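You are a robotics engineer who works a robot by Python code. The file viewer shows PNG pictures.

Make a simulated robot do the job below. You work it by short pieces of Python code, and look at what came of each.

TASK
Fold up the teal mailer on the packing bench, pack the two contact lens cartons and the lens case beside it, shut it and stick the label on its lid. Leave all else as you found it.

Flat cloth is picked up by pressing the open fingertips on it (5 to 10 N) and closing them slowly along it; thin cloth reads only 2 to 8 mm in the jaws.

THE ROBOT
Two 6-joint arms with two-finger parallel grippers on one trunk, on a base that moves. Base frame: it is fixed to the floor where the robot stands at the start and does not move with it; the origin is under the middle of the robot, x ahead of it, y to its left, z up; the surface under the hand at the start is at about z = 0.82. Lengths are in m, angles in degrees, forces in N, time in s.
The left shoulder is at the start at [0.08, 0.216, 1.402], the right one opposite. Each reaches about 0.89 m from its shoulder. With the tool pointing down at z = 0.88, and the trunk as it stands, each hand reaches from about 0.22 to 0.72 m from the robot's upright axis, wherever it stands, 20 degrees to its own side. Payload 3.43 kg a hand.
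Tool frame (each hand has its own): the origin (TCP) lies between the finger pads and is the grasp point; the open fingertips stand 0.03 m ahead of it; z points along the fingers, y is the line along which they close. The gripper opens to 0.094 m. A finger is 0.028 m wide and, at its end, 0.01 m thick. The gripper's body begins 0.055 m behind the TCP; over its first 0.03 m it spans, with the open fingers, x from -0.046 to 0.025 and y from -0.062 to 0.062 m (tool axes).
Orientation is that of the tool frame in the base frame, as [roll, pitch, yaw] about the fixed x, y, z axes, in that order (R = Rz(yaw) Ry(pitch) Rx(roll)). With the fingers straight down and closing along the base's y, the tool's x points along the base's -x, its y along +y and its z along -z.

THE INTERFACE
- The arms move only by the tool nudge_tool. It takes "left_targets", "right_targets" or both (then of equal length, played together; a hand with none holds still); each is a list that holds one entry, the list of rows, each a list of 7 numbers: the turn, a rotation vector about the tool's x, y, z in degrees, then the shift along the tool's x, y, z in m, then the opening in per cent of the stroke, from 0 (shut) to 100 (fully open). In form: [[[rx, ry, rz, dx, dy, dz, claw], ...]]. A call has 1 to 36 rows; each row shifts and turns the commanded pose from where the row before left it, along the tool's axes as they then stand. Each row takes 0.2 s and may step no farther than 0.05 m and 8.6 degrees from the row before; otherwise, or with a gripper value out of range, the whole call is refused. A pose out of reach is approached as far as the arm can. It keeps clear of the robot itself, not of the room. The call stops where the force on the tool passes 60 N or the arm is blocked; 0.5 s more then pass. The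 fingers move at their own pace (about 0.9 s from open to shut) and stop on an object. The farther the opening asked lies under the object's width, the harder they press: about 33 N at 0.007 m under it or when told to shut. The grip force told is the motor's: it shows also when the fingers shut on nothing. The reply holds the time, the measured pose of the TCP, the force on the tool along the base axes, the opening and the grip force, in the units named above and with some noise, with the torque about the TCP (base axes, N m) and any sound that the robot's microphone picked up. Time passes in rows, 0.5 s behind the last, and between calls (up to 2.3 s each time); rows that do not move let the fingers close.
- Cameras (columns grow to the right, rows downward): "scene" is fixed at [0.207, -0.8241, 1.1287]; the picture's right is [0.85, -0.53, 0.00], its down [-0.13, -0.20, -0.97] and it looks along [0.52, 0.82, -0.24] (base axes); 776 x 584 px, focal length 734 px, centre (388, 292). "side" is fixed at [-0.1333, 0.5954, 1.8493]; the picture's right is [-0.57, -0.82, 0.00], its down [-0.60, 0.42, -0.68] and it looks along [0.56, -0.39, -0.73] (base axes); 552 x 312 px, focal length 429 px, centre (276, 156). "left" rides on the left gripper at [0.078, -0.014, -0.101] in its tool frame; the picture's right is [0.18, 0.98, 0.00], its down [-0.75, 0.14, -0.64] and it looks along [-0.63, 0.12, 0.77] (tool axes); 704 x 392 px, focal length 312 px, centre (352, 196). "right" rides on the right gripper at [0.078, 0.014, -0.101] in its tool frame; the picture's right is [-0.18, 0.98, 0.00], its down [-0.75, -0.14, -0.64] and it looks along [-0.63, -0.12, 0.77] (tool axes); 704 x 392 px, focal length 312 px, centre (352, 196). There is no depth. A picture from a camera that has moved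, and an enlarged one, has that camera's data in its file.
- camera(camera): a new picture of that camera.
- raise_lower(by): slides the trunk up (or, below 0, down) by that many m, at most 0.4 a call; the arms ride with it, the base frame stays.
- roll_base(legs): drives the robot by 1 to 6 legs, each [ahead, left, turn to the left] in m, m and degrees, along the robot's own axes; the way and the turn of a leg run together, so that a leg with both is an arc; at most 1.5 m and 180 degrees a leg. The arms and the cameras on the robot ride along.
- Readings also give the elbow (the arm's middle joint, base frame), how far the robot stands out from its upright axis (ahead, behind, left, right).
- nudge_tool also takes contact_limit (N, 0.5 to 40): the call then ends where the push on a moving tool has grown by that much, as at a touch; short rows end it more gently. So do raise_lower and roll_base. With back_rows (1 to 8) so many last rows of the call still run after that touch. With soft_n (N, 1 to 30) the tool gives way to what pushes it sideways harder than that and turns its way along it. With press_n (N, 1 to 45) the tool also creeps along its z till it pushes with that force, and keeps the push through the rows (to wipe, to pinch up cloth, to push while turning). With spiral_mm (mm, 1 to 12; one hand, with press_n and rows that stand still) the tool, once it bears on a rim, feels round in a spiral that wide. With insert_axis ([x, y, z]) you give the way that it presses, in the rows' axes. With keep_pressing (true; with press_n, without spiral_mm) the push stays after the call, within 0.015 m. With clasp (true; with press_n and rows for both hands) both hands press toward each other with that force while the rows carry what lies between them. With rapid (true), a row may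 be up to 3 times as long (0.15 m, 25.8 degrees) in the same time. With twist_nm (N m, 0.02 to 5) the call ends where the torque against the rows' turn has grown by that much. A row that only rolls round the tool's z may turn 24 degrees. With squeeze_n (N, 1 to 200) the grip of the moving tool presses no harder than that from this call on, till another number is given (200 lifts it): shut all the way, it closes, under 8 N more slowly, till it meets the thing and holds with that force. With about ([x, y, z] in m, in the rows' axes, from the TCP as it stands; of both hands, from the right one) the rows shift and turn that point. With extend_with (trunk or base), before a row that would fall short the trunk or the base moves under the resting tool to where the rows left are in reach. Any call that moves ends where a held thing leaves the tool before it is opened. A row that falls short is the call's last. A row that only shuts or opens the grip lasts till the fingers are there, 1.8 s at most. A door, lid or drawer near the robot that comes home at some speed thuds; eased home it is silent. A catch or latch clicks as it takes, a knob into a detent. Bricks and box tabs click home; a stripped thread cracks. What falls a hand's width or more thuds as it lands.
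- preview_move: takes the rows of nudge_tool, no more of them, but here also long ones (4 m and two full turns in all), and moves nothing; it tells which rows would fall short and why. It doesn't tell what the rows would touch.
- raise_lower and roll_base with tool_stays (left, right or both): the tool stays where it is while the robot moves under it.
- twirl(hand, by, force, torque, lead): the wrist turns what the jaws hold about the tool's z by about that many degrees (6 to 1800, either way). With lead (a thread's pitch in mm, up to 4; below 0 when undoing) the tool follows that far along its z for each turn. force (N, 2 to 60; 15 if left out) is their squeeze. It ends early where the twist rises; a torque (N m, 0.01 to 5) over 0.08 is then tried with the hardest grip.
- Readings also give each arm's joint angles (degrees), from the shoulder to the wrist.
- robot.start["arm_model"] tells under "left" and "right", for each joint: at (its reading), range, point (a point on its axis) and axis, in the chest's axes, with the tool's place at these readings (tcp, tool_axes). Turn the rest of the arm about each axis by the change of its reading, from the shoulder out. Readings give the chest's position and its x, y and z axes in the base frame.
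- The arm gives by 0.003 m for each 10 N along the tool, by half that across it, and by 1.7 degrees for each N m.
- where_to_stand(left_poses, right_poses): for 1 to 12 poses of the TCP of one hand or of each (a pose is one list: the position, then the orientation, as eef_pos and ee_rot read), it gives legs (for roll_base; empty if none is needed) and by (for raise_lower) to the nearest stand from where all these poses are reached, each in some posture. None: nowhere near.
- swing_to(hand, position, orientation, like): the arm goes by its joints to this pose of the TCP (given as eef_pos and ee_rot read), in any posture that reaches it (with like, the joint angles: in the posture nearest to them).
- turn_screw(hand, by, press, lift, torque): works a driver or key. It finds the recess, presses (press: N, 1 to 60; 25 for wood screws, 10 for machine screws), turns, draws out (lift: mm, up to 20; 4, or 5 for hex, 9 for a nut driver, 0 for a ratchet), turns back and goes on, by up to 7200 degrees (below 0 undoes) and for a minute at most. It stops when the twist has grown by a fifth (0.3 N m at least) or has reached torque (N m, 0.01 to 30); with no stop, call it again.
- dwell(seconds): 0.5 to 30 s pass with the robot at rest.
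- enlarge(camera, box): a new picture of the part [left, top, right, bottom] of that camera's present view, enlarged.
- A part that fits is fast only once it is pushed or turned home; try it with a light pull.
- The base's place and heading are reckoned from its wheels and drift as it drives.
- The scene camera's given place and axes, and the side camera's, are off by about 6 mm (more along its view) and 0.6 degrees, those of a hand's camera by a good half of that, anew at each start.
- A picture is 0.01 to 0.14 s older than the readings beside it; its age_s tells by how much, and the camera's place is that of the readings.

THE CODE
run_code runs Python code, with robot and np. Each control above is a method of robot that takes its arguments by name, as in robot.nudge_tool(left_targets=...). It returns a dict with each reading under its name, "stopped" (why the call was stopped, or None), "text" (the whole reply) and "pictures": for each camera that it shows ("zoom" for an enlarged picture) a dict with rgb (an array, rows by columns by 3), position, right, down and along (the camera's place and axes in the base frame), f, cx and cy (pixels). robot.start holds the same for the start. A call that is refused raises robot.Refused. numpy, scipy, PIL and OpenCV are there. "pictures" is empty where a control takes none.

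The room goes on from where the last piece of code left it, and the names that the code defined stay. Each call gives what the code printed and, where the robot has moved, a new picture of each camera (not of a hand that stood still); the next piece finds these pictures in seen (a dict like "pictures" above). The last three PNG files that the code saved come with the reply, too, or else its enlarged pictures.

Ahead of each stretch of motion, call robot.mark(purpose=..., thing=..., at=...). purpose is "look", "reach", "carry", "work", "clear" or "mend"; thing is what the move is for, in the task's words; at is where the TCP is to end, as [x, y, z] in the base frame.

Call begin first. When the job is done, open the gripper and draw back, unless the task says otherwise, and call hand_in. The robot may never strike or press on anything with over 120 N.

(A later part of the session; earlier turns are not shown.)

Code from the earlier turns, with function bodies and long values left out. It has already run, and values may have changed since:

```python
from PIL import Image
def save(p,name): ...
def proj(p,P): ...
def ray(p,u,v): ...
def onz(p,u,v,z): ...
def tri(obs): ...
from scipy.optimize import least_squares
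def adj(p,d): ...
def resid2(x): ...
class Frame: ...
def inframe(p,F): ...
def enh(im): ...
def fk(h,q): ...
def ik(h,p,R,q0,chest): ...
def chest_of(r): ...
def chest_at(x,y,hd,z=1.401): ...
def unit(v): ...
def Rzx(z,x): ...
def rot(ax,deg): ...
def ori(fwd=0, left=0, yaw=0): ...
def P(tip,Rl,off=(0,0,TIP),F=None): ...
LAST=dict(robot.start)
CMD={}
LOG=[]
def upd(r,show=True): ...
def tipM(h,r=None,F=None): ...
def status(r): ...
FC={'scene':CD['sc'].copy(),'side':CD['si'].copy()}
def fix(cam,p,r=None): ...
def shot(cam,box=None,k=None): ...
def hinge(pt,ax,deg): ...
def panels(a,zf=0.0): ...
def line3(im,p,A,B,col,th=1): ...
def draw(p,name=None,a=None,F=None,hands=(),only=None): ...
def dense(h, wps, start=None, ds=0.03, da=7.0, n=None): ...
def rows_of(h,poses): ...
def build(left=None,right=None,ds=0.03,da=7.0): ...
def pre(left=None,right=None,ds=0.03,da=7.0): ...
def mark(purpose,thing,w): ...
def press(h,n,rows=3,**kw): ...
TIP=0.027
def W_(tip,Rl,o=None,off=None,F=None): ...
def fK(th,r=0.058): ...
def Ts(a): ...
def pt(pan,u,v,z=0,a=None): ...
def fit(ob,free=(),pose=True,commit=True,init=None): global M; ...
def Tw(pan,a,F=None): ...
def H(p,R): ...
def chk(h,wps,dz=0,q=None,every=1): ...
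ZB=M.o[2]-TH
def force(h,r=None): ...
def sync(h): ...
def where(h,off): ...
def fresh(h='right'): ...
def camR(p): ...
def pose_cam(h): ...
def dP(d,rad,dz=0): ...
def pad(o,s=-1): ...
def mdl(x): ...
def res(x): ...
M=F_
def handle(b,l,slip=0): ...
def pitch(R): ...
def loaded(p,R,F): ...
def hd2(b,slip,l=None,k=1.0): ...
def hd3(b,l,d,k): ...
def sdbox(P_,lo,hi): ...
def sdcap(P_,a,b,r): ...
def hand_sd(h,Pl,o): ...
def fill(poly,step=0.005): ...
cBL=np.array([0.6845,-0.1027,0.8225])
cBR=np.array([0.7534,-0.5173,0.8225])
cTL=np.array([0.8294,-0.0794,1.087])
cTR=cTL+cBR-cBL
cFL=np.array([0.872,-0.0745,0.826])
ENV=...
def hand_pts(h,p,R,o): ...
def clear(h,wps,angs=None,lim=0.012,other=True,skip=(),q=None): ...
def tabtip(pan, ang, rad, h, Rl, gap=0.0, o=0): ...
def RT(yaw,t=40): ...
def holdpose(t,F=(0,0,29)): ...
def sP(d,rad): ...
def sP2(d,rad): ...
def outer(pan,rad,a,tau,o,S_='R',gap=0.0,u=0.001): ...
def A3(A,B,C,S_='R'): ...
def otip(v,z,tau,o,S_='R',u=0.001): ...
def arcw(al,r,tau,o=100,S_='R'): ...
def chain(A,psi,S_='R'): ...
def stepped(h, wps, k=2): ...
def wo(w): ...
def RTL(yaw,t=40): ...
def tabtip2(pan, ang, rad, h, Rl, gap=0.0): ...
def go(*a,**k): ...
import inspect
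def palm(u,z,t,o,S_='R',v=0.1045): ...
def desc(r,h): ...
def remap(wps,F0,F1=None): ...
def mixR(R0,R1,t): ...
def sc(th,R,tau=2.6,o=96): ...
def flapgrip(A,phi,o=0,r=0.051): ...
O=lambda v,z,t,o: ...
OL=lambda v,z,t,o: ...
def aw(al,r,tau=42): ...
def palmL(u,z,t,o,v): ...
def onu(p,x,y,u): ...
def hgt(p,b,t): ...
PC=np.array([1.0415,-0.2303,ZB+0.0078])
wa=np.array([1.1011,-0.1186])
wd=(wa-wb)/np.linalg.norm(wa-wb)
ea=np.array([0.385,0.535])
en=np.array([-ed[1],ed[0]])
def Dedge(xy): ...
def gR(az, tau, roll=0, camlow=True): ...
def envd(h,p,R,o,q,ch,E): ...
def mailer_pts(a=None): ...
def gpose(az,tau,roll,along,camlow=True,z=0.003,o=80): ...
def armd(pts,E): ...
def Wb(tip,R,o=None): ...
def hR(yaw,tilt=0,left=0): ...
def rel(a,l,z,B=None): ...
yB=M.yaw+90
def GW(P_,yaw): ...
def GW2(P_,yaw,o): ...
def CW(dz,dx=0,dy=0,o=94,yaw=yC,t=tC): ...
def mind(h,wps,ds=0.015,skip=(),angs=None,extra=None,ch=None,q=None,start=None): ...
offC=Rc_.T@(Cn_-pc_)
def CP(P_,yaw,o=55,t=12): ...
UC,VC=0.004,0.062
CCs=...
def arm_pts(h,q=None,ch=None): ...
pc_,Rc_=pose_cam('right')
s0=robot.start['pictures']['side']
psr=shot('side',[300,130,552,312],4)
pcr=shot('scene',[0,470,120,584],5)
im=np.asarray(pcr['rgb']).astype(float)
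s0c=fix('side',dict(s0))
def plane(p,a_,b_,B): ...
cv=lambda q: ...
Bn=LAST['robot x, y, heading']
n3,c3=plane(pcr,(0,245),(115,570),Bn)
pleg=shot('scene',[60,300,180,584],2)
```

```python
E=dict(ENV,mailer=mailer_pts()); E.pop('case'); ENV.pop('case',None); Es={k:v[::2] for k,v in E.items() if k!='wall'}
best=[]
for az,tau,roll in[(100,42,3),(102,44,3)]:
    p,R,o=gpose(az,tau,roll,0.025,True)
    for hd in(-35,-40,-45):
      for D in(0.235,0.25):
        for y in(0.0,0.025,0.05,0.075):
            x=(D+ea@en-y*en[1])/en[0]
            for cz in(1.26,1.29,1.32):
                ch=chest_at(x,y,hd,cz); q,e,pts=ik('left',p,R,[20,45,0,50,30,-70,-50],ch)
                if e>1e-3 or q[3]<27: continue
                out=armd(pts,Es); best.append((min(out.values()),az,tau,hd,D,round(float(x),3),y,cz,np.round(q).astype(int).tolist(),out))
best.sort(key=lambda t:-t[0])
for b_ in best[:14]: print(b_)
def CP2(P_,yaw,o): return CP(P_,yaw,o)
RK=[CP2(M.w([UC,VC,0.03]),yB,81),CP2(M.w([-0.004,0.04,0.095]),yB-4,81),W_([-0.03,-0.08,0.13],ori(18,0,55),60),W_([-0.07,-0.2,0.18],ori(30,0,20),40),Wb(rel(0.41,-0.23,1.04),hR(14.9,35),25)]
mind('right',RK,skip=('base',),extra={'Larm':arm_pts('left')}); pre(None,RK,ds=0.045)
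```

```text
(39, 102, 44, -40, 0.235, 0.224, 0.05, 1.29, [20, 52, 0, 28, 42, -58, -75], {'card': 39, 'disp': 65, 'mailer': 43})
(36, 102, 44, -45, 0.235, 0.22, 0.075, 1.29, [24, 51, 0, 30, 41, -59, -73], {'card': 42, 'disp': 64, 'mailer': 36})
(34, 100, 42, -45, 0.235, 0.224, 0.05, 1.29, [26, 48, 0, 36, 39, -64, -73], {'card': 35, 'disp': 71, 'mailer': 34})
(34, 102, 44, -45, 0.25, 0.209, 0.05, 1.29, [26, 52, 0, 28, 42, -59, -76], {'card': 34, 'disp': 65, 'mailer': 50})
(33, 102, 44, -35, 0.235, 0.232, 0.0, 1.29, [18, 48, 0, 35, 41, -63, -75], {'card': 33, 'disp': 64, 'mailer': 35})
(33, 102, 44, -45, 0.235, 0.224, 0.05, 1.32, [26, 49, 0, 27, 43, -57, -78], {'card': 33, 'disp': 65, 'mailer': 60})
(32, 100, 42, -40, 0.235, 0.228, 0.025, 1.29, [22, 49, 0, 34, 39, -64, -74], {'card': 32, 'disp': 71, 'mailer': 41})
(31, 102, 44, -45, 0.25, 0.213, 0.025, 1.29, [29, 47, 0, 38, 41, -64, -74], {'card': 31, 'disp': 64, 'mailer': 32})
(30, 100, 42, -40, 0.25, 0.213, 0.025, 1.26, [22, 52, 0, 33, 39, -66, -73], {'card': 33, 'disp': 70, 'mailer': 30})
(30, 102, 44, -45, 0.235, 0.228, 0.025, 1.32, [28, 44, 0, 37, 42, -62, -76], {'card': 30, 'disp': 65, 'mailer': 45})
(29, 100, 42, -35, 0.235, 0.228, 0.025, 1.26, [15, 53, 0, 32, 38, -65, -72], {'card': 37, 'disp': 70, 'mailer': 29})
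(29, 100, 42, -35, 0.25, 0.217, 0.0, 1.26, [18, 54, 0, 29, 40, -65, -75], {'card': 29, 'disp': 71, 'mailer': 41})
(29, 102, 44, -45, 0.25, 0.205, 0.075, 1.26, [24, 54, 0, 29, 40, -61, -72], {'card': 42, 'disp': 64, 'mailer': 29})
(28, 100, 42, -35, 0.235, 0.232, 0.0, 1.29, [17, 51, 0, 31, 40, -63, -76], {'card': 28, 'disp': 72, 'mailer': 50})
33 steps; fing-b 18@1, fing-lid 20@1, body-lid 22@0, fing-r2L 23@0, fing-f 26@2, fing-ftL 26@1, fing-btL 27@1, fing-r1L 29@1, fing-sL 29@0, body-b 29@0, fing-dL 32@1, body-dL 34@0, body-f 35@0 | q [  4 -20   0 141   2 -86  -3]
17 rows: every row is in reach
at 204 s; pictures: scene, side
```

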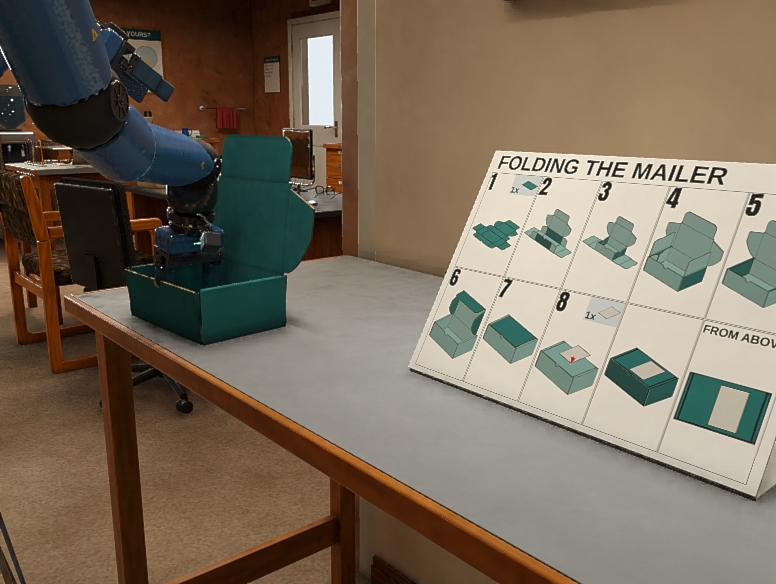

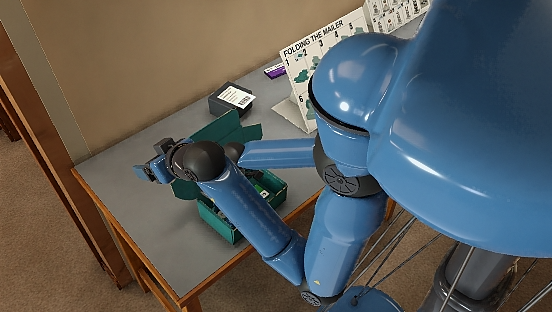

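```python
import linecache
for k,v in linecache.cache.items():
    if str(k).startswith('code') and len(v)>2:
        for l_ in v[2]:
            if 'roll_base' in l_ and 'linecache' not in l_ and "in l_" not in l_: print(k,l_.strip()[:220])
for r_ in LOG[:60]:
    if 'robot x, y, heading' in r_: print(r_['time'],r_['robot x, y, heading'],end='; ')
RK[-1]=Wb(rel(0.47,-0.25,1.04),hR(14.9,35),25); RK[-2]=W_([-0.04,-0.2,0.18],ori(30,0,20),40)
c=CMD['right']
mark('clear','lens case',RK[-1])
r=go(None,[(c[0],c[1],81)],allow=True)
r=go(None,RK,ds=0.045)
ps=shot('side',[195,150,295,245],5); save(ps,'a.png')
```

```text
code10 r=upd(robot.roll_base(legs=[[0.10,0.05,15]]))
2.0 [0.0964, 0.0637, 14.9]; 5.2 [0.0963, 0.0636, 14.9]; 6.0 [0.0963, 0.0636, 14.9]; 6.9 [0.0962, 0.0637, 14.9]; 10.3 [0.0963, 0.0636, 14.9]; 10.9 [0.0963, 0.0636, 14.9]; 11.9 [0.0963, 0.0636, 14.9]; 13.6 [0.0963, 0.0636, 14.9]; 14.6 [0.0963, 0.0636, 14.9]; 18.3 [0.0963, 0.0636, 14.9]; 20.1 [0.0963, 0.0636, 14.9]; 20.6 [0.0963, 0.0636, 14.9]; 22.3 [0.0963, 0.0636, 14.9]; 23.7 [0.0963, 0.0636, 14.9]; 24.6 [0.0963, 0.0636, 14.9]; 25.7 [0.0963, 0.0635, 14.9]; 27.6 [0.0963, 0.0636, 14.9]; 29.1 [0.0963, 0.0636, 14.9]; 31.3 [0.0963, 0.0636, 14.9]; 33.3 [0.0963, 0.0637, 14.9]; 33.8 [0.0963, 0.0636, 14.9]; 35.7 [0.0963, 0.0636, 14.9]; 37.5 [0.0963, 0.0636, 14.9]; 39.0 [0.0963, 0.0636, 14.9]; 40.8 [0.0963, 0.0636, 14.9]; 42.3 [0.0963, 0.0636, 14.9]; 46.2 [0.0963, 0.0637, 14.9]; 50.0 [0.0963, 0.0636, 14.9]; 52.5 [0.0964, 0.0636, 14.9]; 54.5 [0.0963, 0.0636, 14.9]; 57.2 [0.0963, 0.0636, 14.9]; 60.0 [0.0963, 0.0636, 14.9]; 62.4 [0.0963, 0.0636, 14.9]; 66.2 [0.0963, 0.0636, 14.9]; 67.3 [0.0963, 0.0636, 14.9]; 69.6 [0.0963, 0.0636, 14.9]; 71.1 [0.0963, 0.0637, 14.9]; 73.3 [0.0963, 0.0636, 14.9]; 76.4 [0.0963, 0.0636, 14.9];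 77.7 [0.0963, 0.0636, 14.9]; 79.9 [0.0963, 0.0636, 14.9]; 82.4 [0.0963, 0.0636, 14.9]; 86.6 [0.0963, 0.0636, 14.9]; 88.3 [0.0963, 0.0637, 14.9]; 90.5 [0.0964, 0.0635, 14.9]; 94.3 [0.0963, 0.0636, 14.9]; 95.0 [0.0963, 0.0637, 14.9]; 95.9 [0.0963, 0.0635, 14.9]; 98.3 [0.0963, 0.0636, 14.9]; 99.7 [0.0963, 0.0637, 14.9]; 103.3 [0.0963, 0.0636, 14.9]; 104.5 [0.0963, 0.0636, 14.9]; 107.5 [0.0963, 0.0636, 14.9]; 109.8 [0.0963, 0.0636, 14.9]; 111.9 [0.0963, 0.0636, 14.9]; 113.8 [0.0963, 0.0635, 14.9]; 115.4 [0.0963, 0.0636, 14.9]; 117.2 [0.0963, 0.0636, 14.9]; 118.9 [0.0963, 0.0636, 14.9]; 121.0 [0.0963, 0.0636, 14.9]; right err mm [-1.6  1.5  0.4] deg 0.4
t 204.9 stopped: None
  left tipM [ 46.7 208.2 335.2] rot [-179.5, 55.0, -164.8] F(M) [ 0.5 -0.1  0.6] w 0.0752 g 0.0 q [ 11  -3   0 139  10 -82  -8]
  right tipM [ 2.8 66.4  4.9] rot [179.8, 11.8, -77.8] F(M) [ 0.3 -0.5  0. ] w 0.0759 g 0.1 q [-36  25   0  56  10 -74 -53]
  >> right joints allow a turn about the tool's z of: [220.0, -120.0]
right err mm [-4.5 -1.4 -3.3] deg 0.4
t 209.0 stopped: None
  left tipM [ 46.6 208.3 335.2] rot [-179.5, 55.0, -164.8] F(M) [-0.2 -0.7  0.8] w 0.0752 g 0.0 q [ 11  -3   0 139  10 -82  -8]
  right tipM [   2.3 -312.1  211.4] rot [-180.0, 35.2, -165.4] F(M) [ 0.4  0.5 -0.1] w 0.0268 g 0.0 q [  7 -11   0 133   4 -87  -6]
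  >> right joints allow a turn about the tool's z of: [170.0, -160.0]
at 209 s; pictures: scene, right, side, a.png
```

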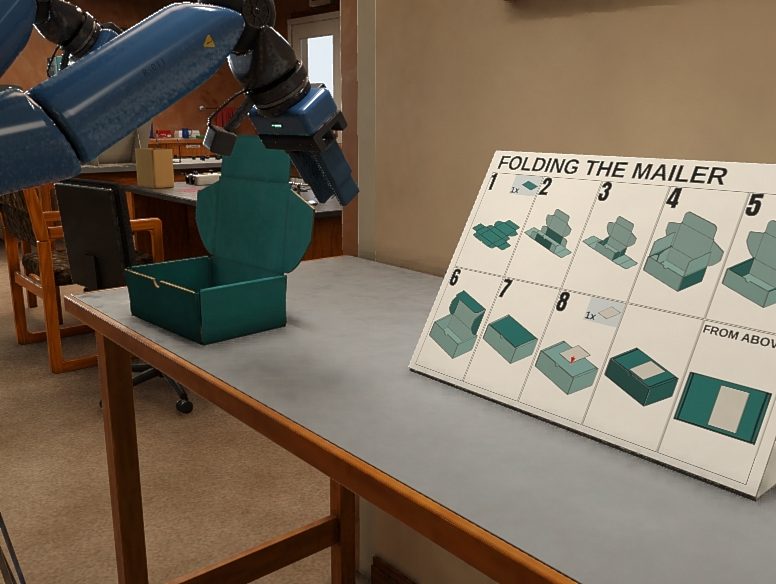

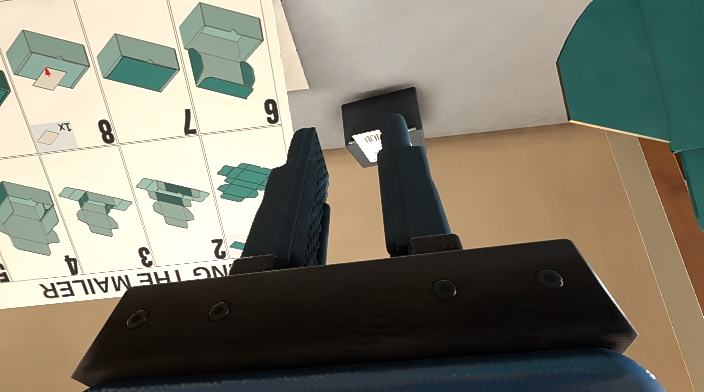

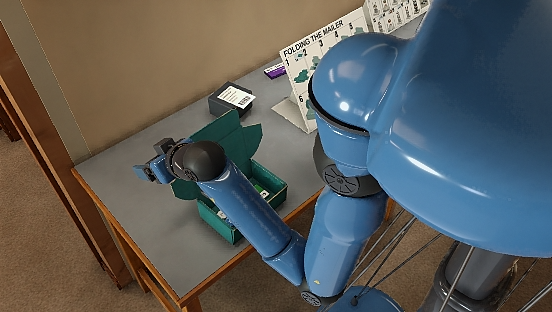

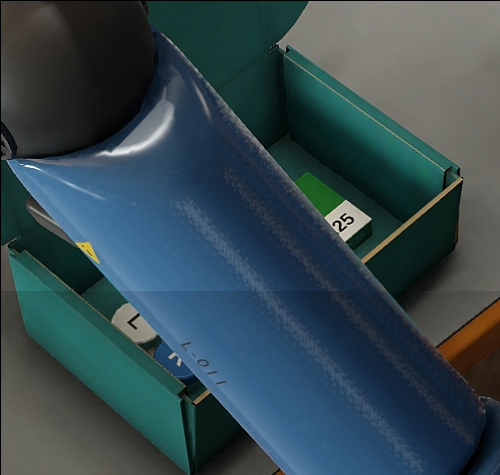

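```python
def arc(B,leg,t):
    a_,l_,ph_=leg; ph_=np.radians(ph_)*t; s=np.sinc(ph_/2/np.pi); d=rot([0,0,1],B[2]+np.degrees(ph_)/2)[:2,:2]@np.array([a_,l_])*t*s
    return [B[0]+d[0],B[1]+d[1],B[2]+np.degrees(ph_)]
def legto(B,T_):
    ph_=T_[2]-B[2]; s=np.sinc(np.radians(ph_)/2/np.pi); d=rot([0,0,1],-B[2]-ph_/2)[:2,:2]@(np.array(T_[:2])-B[:2])/s; return [round(float(d[0]),4),round(float(d[1]),4),round(float(ph_),1)]
from scipy.spatial import cKDTree
def ride(B,leg,cz,qs=None,E_=None):
    E_=E_ or dict(ENV,mailer=mailer_pts()); Tr={n:cKDTree(v) for n,v in E_.items()}
    for t in np.linspace(0,1,6):
        b=arc(B,leg,t); ch=chest_at(*b,cz); out=[]
        for h in('left','right'):
            Pw=arm_pts(h,None if qs is None else qs[h],ch); d={n:Tr[n].query(Pw)[0].min() for n in Tr}; k=min(d,key=d.get); out.append('%s %s %.0f zmin %.2f'%(h,k,d[k]*1000,Pw[:,2].min()))
        lg=rot([0,0,1],-b[2])[:2,:2]@(np.array([0.43,0.47])-b[:2])
        print(np.round(b,3),'D %.3f'%Dedge(b),'leg',np.round(lg,2),out)
B0=np.array(LAST['robot x, y, heading']); leg=legto(B0,[0.217,0.05,-42]); print(leg)
ride(B0,leg,1.453)
pl_leg=shot('side',[150,270,230,312]); 
print('leg',tri([(fix('scene',robot.camera(camera='scene')['pictures']['scene']),113,345),(fix('side',robot.camera(camera='side')['pictures']['side']),192,305)]))
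```

```text
[0.1256, 0.0157, -56.9]
[ 0.096  0.064 14.9  ] D 0.359 leg [0.43 0.31] ['left mailer 117 zmin 1.02', 'right mailer 153 zmin 1.02']
[0.121 0.071 3.52 ] D 0.334 leg [0.33 0.38] ['left mailer 55 zmin 1.02', 'right card 179 zmin 1.02']
[ 0.146  0.073 -7.86 ] D 0.309 leg [0.23 0.43] ['left mailer 65 zmin 1.02', 'right card 212 zmin 1.02']
[  0.171   0.07  -19.24 ] D 0.285 leg [0.11 0.46] ['left mailer 66 zmin 1.02', 'right card 259 zmin 1.02']
[  0.195   0.062 -30.62 ] D 0.262 leg [-0.01  0.47] ['left mailer 94 zmin 1.02', 'right card 318 zmin 1.02']
[  0.217   0.05  -42.   ] D 0.242 leg [-0.12  0.45] ['left card 69 zmin 1.02', 'right card 386 zmin 1.02']
leg (array([0.4305555 , 0.49721974, 0.72258365]), [array([-9.5,  5.8]), array([-3. , -6.2])])
at 209 s; pictures: 950_zoom.png
```

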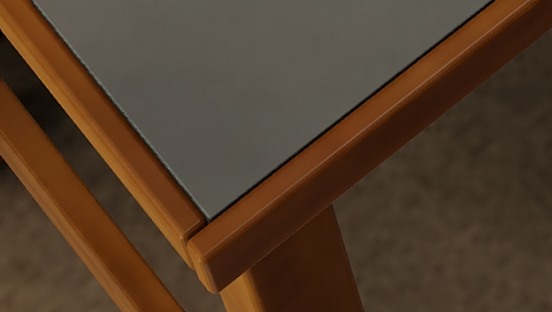

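```python
robot.mark(purpose='reach',thing='purple contact lens carton',at=[1.04,-0.19,0.855])
r=upd(robot.roll_base(legs=[[0.123,0.013,-57]]))
print(r['robot x, y, heading'],r['stands out'],r['chest position'])
for h in('left','right'): CMD[h]=pose_cam(h)
pl=shot('left'); save(pl,'a.png')
ps=shot('side'); draw(ps,'b.png',hands=['left','right'])
pc=shot('scene'); draw(pc,'c.png',hands=['left','right'])
```

```text
t 212.0 stopped: None
  left tipM [ 154.9 -406.9  335.3] rot [-179.4, 55.0, 137.2] F(M) [ 1.2  0.6 -0.5] w 0.0752 g 0.1 q [ 11  -3   0 139  10 -82  -8]
  right tipM [-307.7 -645.3  212.1] rot [-180.0, 35.3, 136.7] F(M) [ 0.2 -0.1  0.1] w 0.023 g 0.1 q [  8 -11   0 133   4 -87  -6]
[0.2104, 0.0486, -43.1] [0.541, 0.399, 0.321, 0.382] [0.2113, 0.0499, 1.4529]
at 212 s; pictures: scene, right, left, side, a.png, b.png, c.png
```

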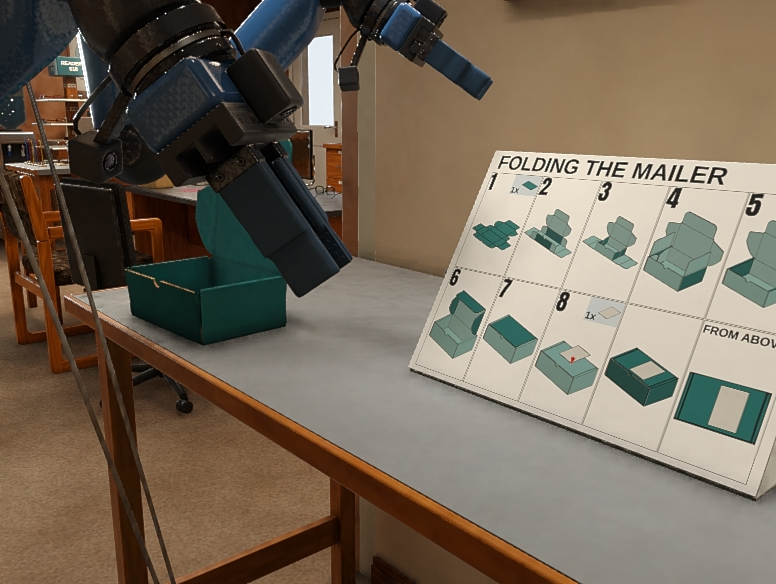

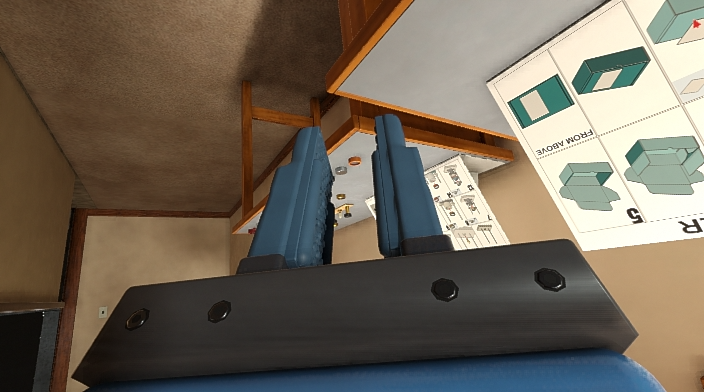

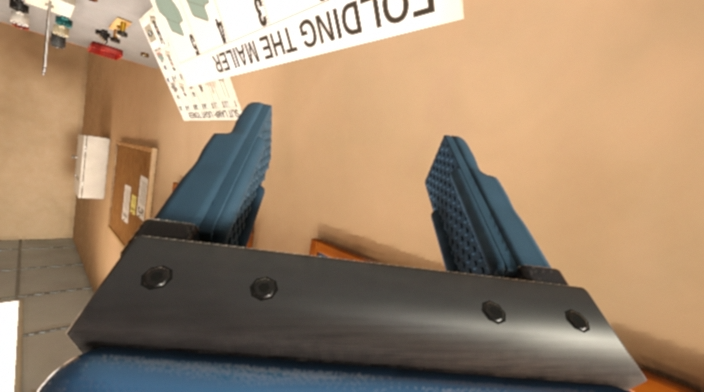

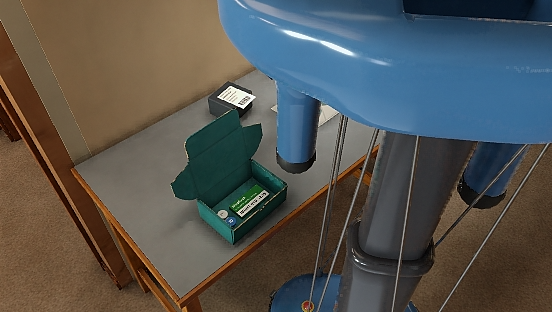

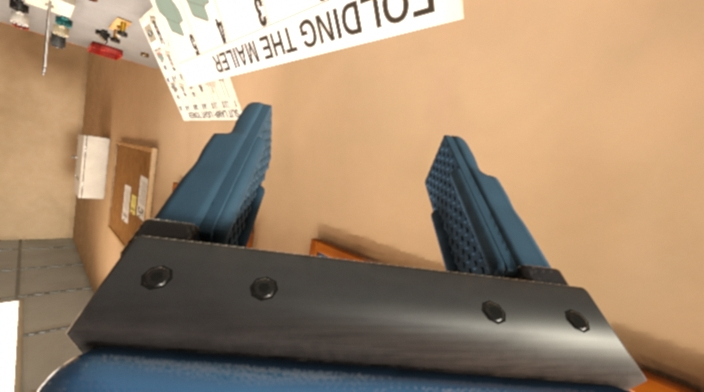

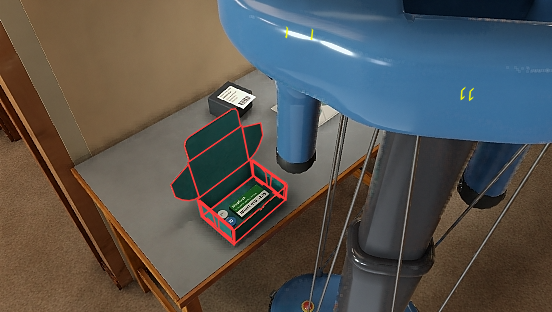

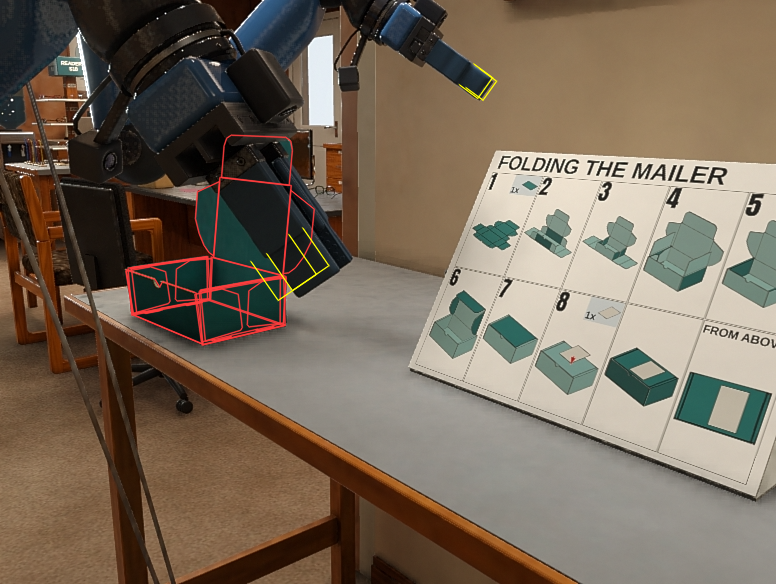

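```python
pr=shot('right')
pa=shot('right',[460,50,640,270],3); save(pa,'a.png')
pb=shot('left',[160,0,490,110],3); save(pb,'b.png')
pc2=shot('scene',[260,40,520,310],3); draw(pc2,'c.png',hands=['left','right'],only=['none'])
print(proj(pa,[cBR,cTR]),proj(pb,[cTL,cTR]))
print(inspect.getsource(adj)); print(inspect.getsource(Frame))
```

```text
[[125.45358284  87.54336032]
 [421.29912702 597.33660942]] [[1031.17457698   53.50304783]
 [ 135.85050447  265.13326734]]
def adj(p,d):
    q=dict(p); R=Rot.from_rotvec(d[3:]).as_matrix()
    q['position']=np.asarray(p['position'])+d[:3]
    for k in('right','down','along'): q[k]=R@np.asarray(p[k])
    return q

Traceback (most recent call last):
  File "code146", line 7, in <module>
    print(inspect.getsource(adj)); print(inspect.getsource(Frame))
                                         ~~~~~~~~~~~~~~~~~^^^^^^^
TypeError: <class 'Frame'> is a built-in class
at 212 s; pictures: a.png, b.png, c.png
```

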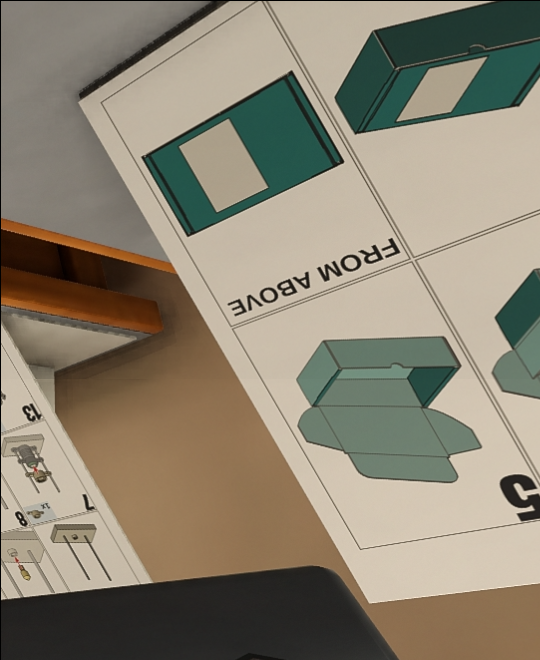

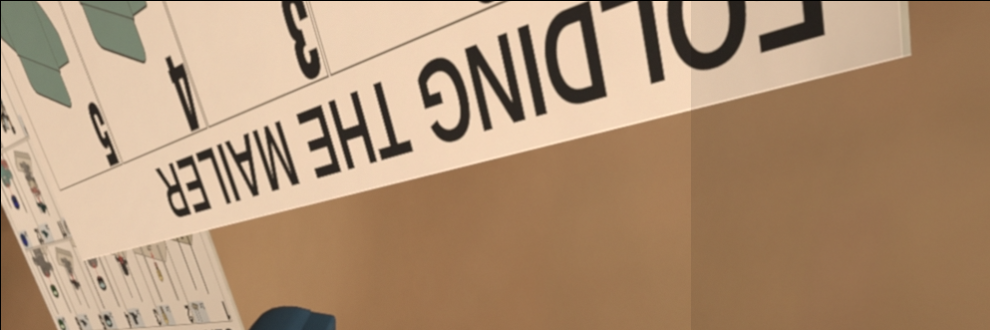

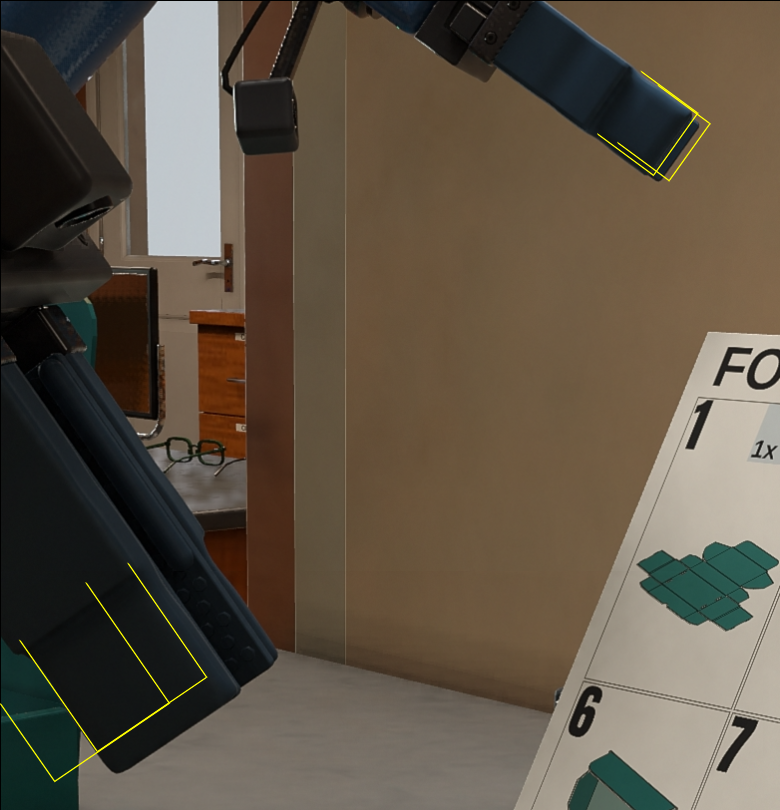

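```python
Bc=np.r_[LAST['robot x, y, heading'][:2],0]
def T_rt(x,P_): return (np.atleast_2d(P_)-Bc)@rot([0,0,1],x[2]).T+Bc+[x[0],x[1],0]
def T_tr(x,P_): return (np.atleast_2d(P_)-Bc-[x[0],x[1],0])@rot([0,0,1],x[2])+Bc
def fing(h,sx,sy): pp,R=CMD[h]; return pp+R@np.array([sx*0.0138,sy*(LAST[h+'_width']/2+0.0007),0.0265])
print([np.round(proj(pc2,fing(h,-1,sy))[0]) for h in('right','left') for sy in(-1,1)])
def rs(x):
    out=[]
    for p_,X,uv in[(pa,cBR,(80,100)),(pa,cTR,(369,602)),(pb,cTL,(905,55)),(pb,cTR,(85,260))]:
        Xr=T_tr(x,X)[0]; d=(Xr-p_['position'])@p_['along']; out+=list((proj(p_,Xr)[0]-uv)*d/p_['f']*1000)
    for h,sy,uv in[('right',1,(277,655)),('right',-1,(241,690)),('left',1,(690,110)),('left',-1,(699,126))]:
        X=T_rt(x,fing(h,-1,sy))[0]; d=(X-pc2['position'])@pc2['along']; out+=list((proj(pc2,X)[0]-uv)*d/pc2['f']*1000)
    return np.array(out)
s=least_squares(rs,[0,0,0],x_scale=[.001,.001,.1],loss='soft_l1'); print(s.x,np.round(s.fun,1)); xd=s.x
print('purple in reported frame',T_tr(xd,PC),'cTL',T_tr(xd,cTL))
```

```text
[array([181., 707.]), array([218., 681.]), array([705., 113.]), array([716., 123.])]
[0.00201024 0.00170323 1.46864868] [ 0.1 -3.4 -0.7  0.5  1.4 -0.1 -1.1 -1.9 -1.8  2.5 -0.5  0.4  4.1  6.3 -2.4 -4.2]
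purple in reported frame [[ 1.03202556 -0.25316058  0.83032036]] cTL [[ 0.82386279 -0.09687403  1.087     ]]
at 212 s; pictures: none, as the robot has not moved
```

```python
DR=[np.eye(3),np.zeros(3)]
_fix0=fix
def fix(cam,p,r=None):
    q=_fix0(cam,p,r)
    if cam in FC:
        q['position']=DR[0]@q['position']+DR[1]
        for k in('right','down','along'): q[k]=DR[0]@q[k]
    return q
def drift(x,Bc):
    global M,PC,cBL,cBR,cTL,cTR,cFL,ea,en
    Rd=rot([0,0,1],-x[2]); td=Bc-Rd@(Bc+[x[0],x[1],0]); f_=lambda P_:np.asarray(P_)@Rd.T+td
    DR[0],DR[1]=Rd@DR[0],Rd@DR[1]+td
    for k in ENV: ENV[k]=f_(ENV[k])
    o=f_(M.o); M=Frame(o[:2],M.yaw-x[2],o[2]); PC,cBL,cBR,cTL,cTR,cFL=[f_(v) for v in(PC,cBL,cBR,cTL,cTR,cFL)]
    ea=f_(np.r_[ea,0])[:2]; en=(Rd@np.r_[en,0])[:2]
def Wd(P_): return np.asarray(P_)@DR[0].T+DR[1]
drift(xd,Bc); print(M.o,M.yaw,PC)
azP=90.2-xd[2]
def gpose(az,tau,roll,along,z=0.003,o=82):
    R=gR(az,tau,roll); tip=PC+along*np.array([np.cos(np.radians(azP)),np.sin(np.radians(azP)),0]); tip[2]=ZB+z+0.014*np.sin(np.radians(tau)); return tip-R@[0,0,TIP],R,o
E=dict(ENV,mailer=mailer_pts()); Bn=LAST['robot x, y, heading']
for az,tau in[(azP+8,44),(azP+11,44),(azP+11,42)]:
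  for cz in(1.27,1.29,1.31):
    g=gpose(az,tau,3,0.025); q,e,out=envd('left',*g,[20,45,0,50,30,-70,-50],chest_at(*Bn,cz),E); print(round(az,1),tau,cz,np.round(q).astype(int),round(e,4),out)
```

```text
[0.54346401 0.23438051 0.82532036] 11.091898756080685 [ 1.03202556 -0.25316058  0.83032036]
96.7 44 1.27 [ 23  60   0  14  45 -58 -83] 0.0 {'card': ('fore', 36), 'disp': ('cam', 30), 'wall': ('body', 20), 'mailer': ('upper', 56)}
96.7 44 1.29 [ 23  56   0  19  44 -59 -81] 0.0103 {'card': ('fore', 37), 'disp': ('cam', 30), 'wall': ('body', 20), 'mailer': ('upper', 55)}
96.7 44 1.31 [ 23  55   0  19  44 -57 -82] 0.0188 {'card': ('fore', 36), 'disp': ('cam', 30), 'wall': ('body', 20), 'mailer': ('upper', 61)}
99.7 44 1.27 [ 22  53   0  28  41 -61 -74] 0.0 {'card': ('fore', 39), 'disp': ('cam', 30), 'wall': ('fing', 22), 'mailer': ('upper', 37)}
99.7 44 1.29 [ 22  60   0  11  46 -53 -83] 0.0021 {'card': ('fore', 32), 'disp': ('cam', 30), 'wall': ('fing', 22), 'mailer': ('upper', 68)}
99.7 44 1.31 [ 22  55   0  19  44 -55 -80] 0.0127 {'card': ('fore', 33), 'disp': ('cam', 30), 'wall': ('fing', 22), 'mailer': ('upper', 62)}
99.7 42 1.27 [ 22  54   0  28  39 -61 -73] 0.0 {'card': ('fore', 34), 'disp': ('cam', 32), 'wall': ('fing', 22), 'mailer': ('upper', 43)}
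99.7 42 1.29 [ 22  56   0  21  41 -57 -76] 0.0019 {'card': ('fore', 30), 'disp': ('cam', 32), 'wall': ('fing', 22), 'mailer': ('upper', 57)}
99.7 42 1.31 [ 22  55   0  19  41 -55 -78] 0.013 {'card': ('fore', 28), 'disp': ('cam', 32), 'wall': ('fing', 22), 'mailer': ('upper', 65)}
at 212 s; pictures: none, as the robot has not moved
```

```python
CZ=1.26; dzT=LAST['chest position'][2]-CZ
g=gpose(azP+11,44,3,0.024)
up=lambda w,d:(w[0]+np.asarray(d,float),w[1],w[2])
hov=up(g,[-0.004,0.006,0.036])
R0=CMD['left'][1]
PP=[Wb([0.87,-0.13,1.165],mixR(R0,g[1],0.4),82),Wb([0.97,-0.175,1.135],mixR(R0,g[1],0.8),82),up(hov,[0,0,dzT])]
q=mind('left',PP)
for dz in np.linspace(0,dzT,6):
    w=up(hov,[0,0,dzT-dz]); print(round(dz,3),envd('left',*w,q,chest_at(*Bn,CZ+dzT-dz),E)[1:], 'right arm',{n:round(cKDTree(v).query(arm_pts('right',None,chest_at(*Bn,CZ+dzT-dz)))[0].min()*1000) for n,v in E.items() if n in('card','mailer')})
print(envd('left',*g,q,chest_at(*Bn,CZ),E))
Pw=arm_pts('right',None,chest_at(*Bn,CZ)); print('right arm: zmin',Pw[:,2].min(),'min D',((Pw[:,:2]-ea)@en).min())
pre(PP,None,ds=0.04)
```

```text
22 steps; fing-wall 25@21, body-wall 28@21 | q [ 22  49   0  46  38 -71 -66]
0.0 (np.float64(4.628307796829993e-06), {'card': ('fore', 118), 'disp': ('cam', 188), 'wall': ('fing', 25), 'mailer': ('upper', 126)}) right arm {'card': 387, 'mailer': 435}
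0.039 (np.float64(4.628307796829993e-06), {'card': ('fore', 86), 'disp': ('cam', 150), 'wall': ('fing', 25), 'mailer': ('upper', 98)}) right arm {'card': 369, 'mailer': 421}
0.077 (np.float64(4.628307796829993e-06), {'card': ('fore', 59), 'disp': ('cam', 114), 'wall': ('fing', 25), 'mailer': ('upper', 75)}) right arm {'card': 351, 'mailer': 411}
0.116 (np.float64(4.6283077969108096e-06), {'card': ('fore', 40), 'disp': ('cam', 79), 'wall': ('fing', 25), 'mailer': ('upper', 55)}) right arm {'card': 336, 'mailer': 403}
0.154 (np.float64(4.628307796829993e-06), {'card': ('fore', 34), 'disp': ('cam', 47), 'wall': ('fing', 25), 'mailer': ('upper', 32)}) right arm {'card': 326, 'mailer': 399}
0.193 (np.float64(4.628307796829993e-06), {'card': ('fore', 42), 'disp': ('cam', 26), 'wall': ('fing', 25), 'mailer': ('upper', 2)}) right arm {'card': 320, 'mailer': 399}
(array([ 22.07658909,  52.3252523 ,   0.        ,  32.3657441 ,  40.36467164, -63.1094197 , -72.29492985]), np.float64(2.735857109805074e-06), {'card': ('fore', 40), 'disp': ('cam', 31), 'wall': ('fing', 22), 'mailer': ('upper', 23)})
right arm: zmin 0.8299570276146614 min D 0.11474865848242022
9 rows: every row is in reach
at 212 s; pictures: scene, side
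```

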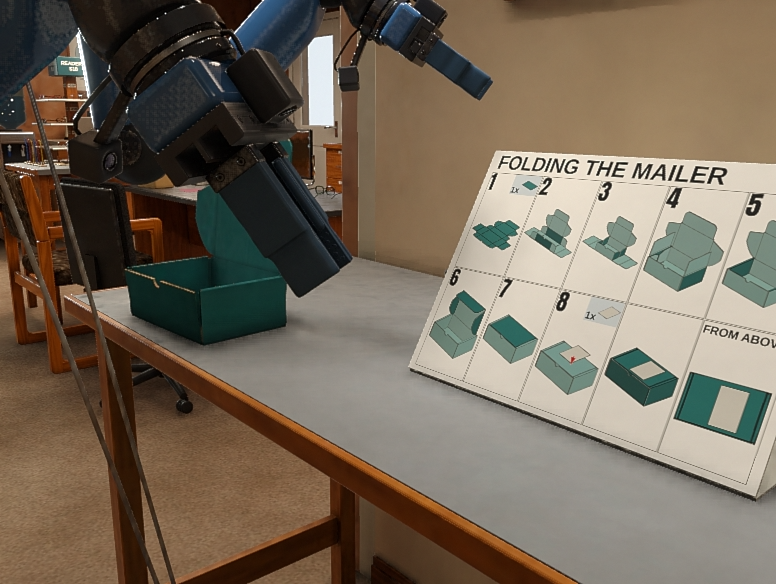

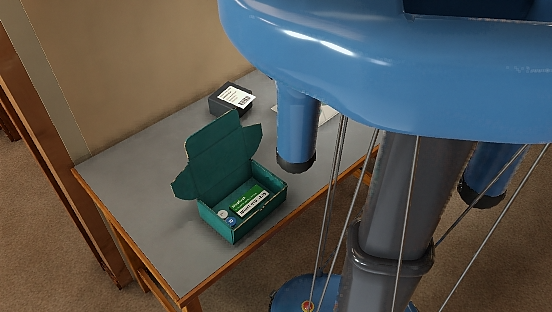

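```python
CZ=1.266; dzT=LAST['chest position'][2]-CZ
PP[-1]=up(g,[-0.003,0.002,dzT])
q=mind('left',PP)
for dz in np.linspace(0,dzT,6):
    w=up(PP[-1],[0,0,-dz]); print(round(dz,3),envd('left',*w,q,chest_at(*Bn,CZ+dzT-dz),E)[2])
r=go(PP,None,ds=0.035)
pl=shot('left'); 
def carton(c,az,z):
    d=np.array([np.cos(np.radians(az)),np.sin(np.radians(az)),0]); n=np.array([d[1],-d[0],0])
    return [np.r_[c[:2],z]+d*0.0573*i+n*0.0273*j for i,j in((1,1),(1,-1),(-1,-1),(-1,1))]
def poly(im,p,W,col=(255,0,0)):
    for i in range(len(W)): line3(im,p,W[i],W[i-1],col)
im=draw(pl,None,only=['none']); poly(im,pl,carton(PC,azP,ZB+0.0155)); poly(im,pl,[cBL,cBR,cTR,cTL],(0,255,0)); line3(im,pl,Wd([*(wa+wd*0.2),ZB]),Wd([*(wa-wd*0.35),ZB]),(0,0,255)); Image.fromarray(im).save('a.png')
```

```text
25 steps; fing-wall 25@24, body-wall 27@24, wrist-wall 35@24 | q [ 22  51   0  34  40 -63 -72]
0.0 {'card': ('fore', 101), 'disp': ('cam', 148), 'wall': ('fing', 25), 'mailer': ('upper', 140)}
0.037 {'card': ('fore', 73), 'disp': ('cam', 113), 'wall': ('fing', 25), 'mailer': ('upper', 113)}
0.075 {'card': ('fore', 49), 'disp': ('cam', 80), 'wall': ('fing', 25), 'mailer': ('upper', 88)}
0.112 {'card': ('fore', 34), 'disp': ('cam', 50), 'wall': ('fing', 25), 'mailer': ('upper', 67)}
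0.15 {'card': ('fore', 32), 'disp': ('cam', 30), 'wall': ('fing', 25), 'mailer': ('upper', 49)}
0.187 {'card': ('fore', 41), 'disp': ('cam', 28), 'wall': ('fing', 25), 'mailer': ('upper', 22)}
left err mm [-0.7 -2.1 -1. ] deg 0.3
t 214.9 stopped: None
  left tipM [ 387.4 -548.5  195.7] rot [175.9, 43.8, 96.6] F(M) [0.2 0.7 1.1] w 0.0769 g 0.1 q [ 22  51   0  34  40 -63 -72]
  right tipM [-291.6 -642.9  211.8] rot [-180.0, 35.2, 136.7] F(M) [ 1.  -0.8  0.2] w 0.023 g 0.1 q [  8 -11   0 133   4 -87  -6]
  >> left joints allow a turn about the tool's z of: [100.0, -240.0]
at 215 s; pictures: scene, left, side, a.png
```

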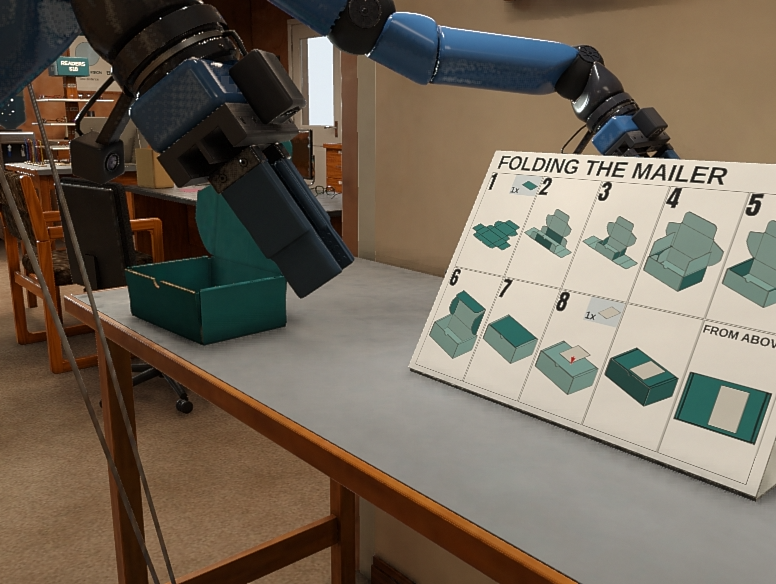

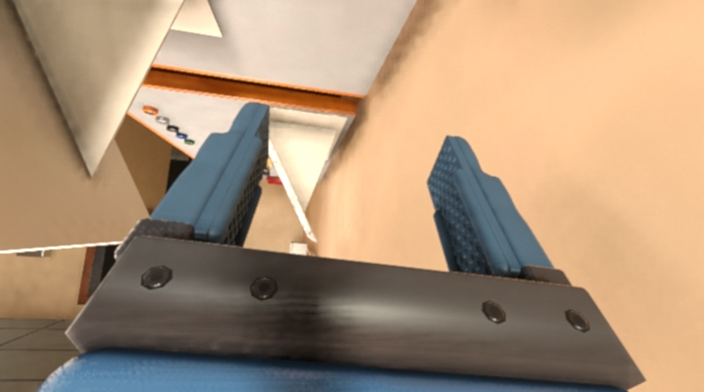

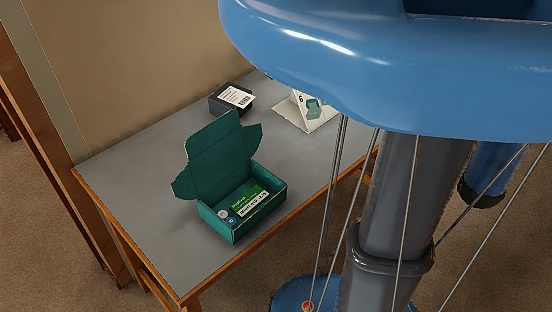

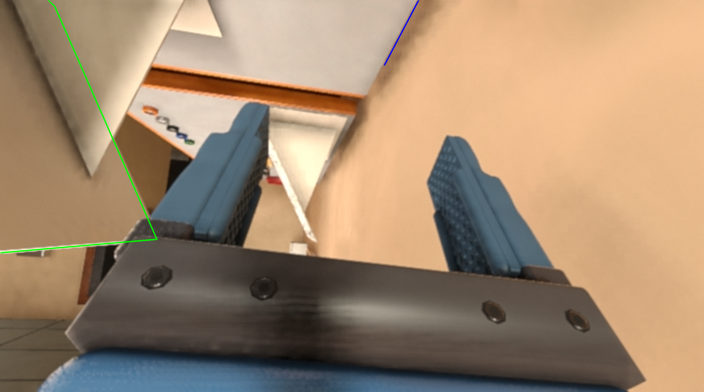

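```python
def trunk(by,**k):
    z0=LAST['chest position'][2]; r=upd(robot.raise_lower(by=by,**k)); d=r['chest position'][2]-z0
    for h in('left','right'):
        if k.get('tool_stays') not in(h,'both'): CMD[h]=(CMD[h][0]+[0,0,d],CMD[h][1])
    print('chest',r['chest position']); return r
r=trunk(-0.15)
pl=shot('left'); im=draw(pl,None,only=['none'],hands=['left']); poly(im,pl,carton(PC,azP,ZB+0.0155)); Image.fromarray(im).save('a.png')
ps=shot('side',[150,20,340,210],4); save(ps,'b.png')
```

```text
t 217.3 stopped: None
  left tipM [ 388.  -546.8   47.5] rot [175.9, 43.7, 96.8] F(M) [ 0.7 -0.   0. ] w 0.0769 g 0.1 q [ 22  51   0  33  40 -63 -72]
  right tipM [-291.3 -643.3   62.2] rot [-180.0, 35.2, 136.7] F(M) [ 0.  -0.3  0.2] w 0.023 g 0.1 q [  8 -11   0 133   4 -87  -6]
chest [0.2112, 0.0473, 1.3026]
at 217 s; pictures: scene, right, left, side, a.png, b.png
```

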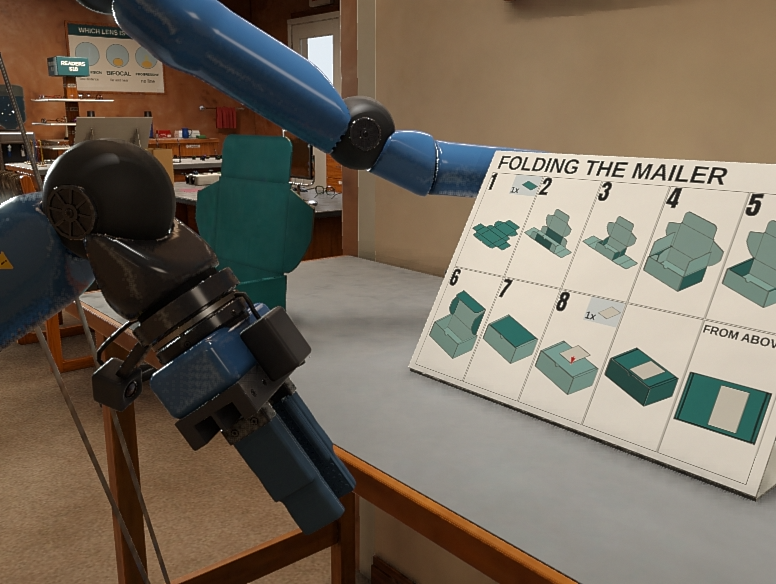

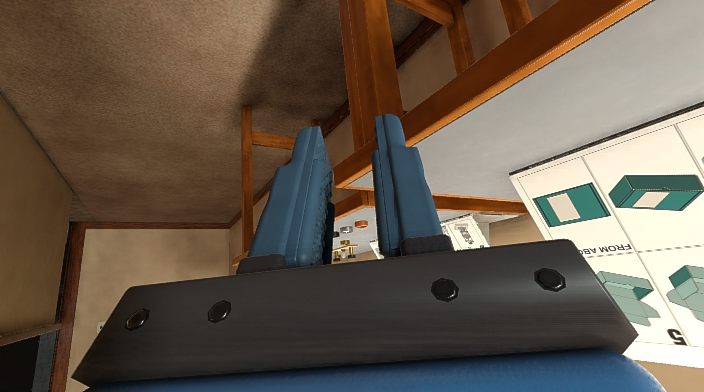

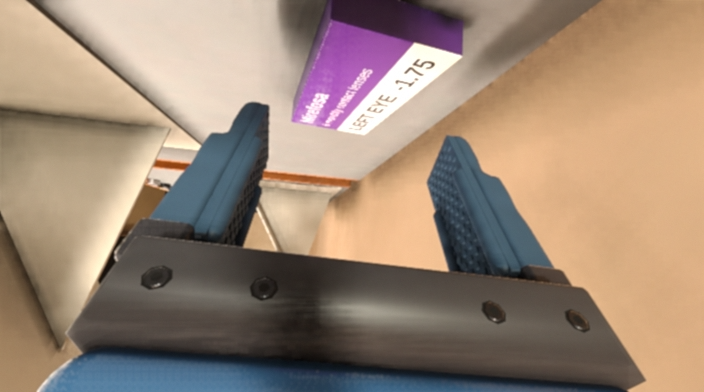

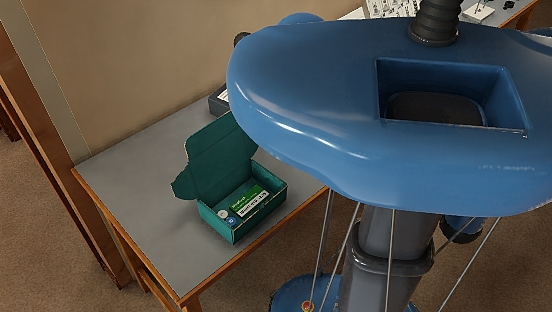

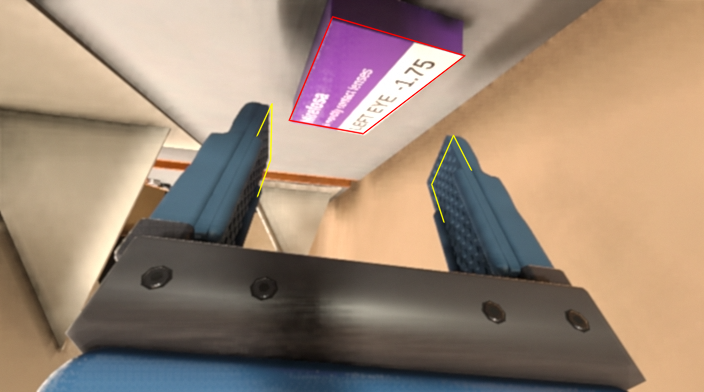

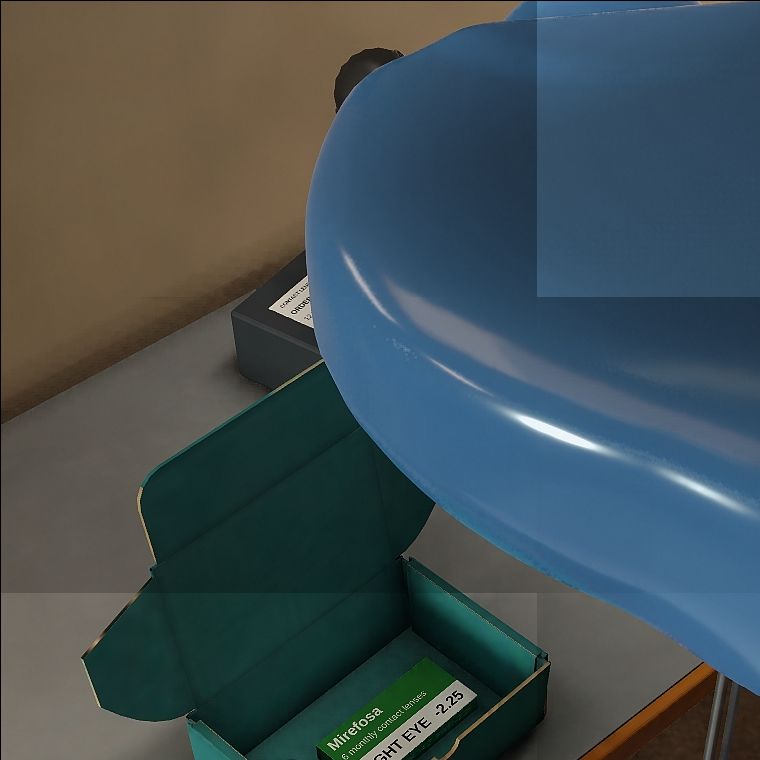

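```python
Pq=[onz(pl,*q_,ZB+0.0155) for q_ in[(331,19),(462,55),(365,134),(292,121)]]; print(np.round(Pq,4),np.mean(Pq,0),PC)
pc_,Rc_=pose_cam('left')
dP=np.array([np.cos(np.radians(azP)),np.sin(np.radians(azP)),0]); nP=np.array([dP[1],-dP[0],0])
for sy in(-1,1):
    for sx,tz in((1,TIP),(-1,TIP),(1,0.005)):
        X=pc_+Rc_@[sx*0.014,sy*0.0385,tz]-np.r_[PC[:2],ZB]; print(sy,sx,tz,'along %.1f across %.1f z %.1f'%(X@dP*1000,X@nP*1000,X[2]*1000))
print(np.round((pc_-g[0])*1000,1))
```

```text
[[ 1.0058 -0.1966  0.838 ]
 [ 1.0592 -0.1965  0.838 ]
 [ 1.0595 -0.311   0.838 ]
 [ 1.0054 -0.3102  0.838 ]] [ 1.03246587 -0.25357719  0.83802036] [ 1.03202556 -0.25316058  0.83032036]
-1 1 0.027 along 24.4 across -43.1 z 37.4
-1 -1 0.027 along 4.4 across -40.3 z 56.7
-1 1 0.005 along 39.2 across -46.8 z 53.2
1 1 0.027 along 39.0 across 32.4 z 41.4
1 -1 0.027 along 19.0 across 35.2 z 60.8
1 1 0.005 along 53.8 across 28.7 z 57.3
[-4.  -2.3 36.4]
at 217 s; pictures: none, as the robot has not moved
```

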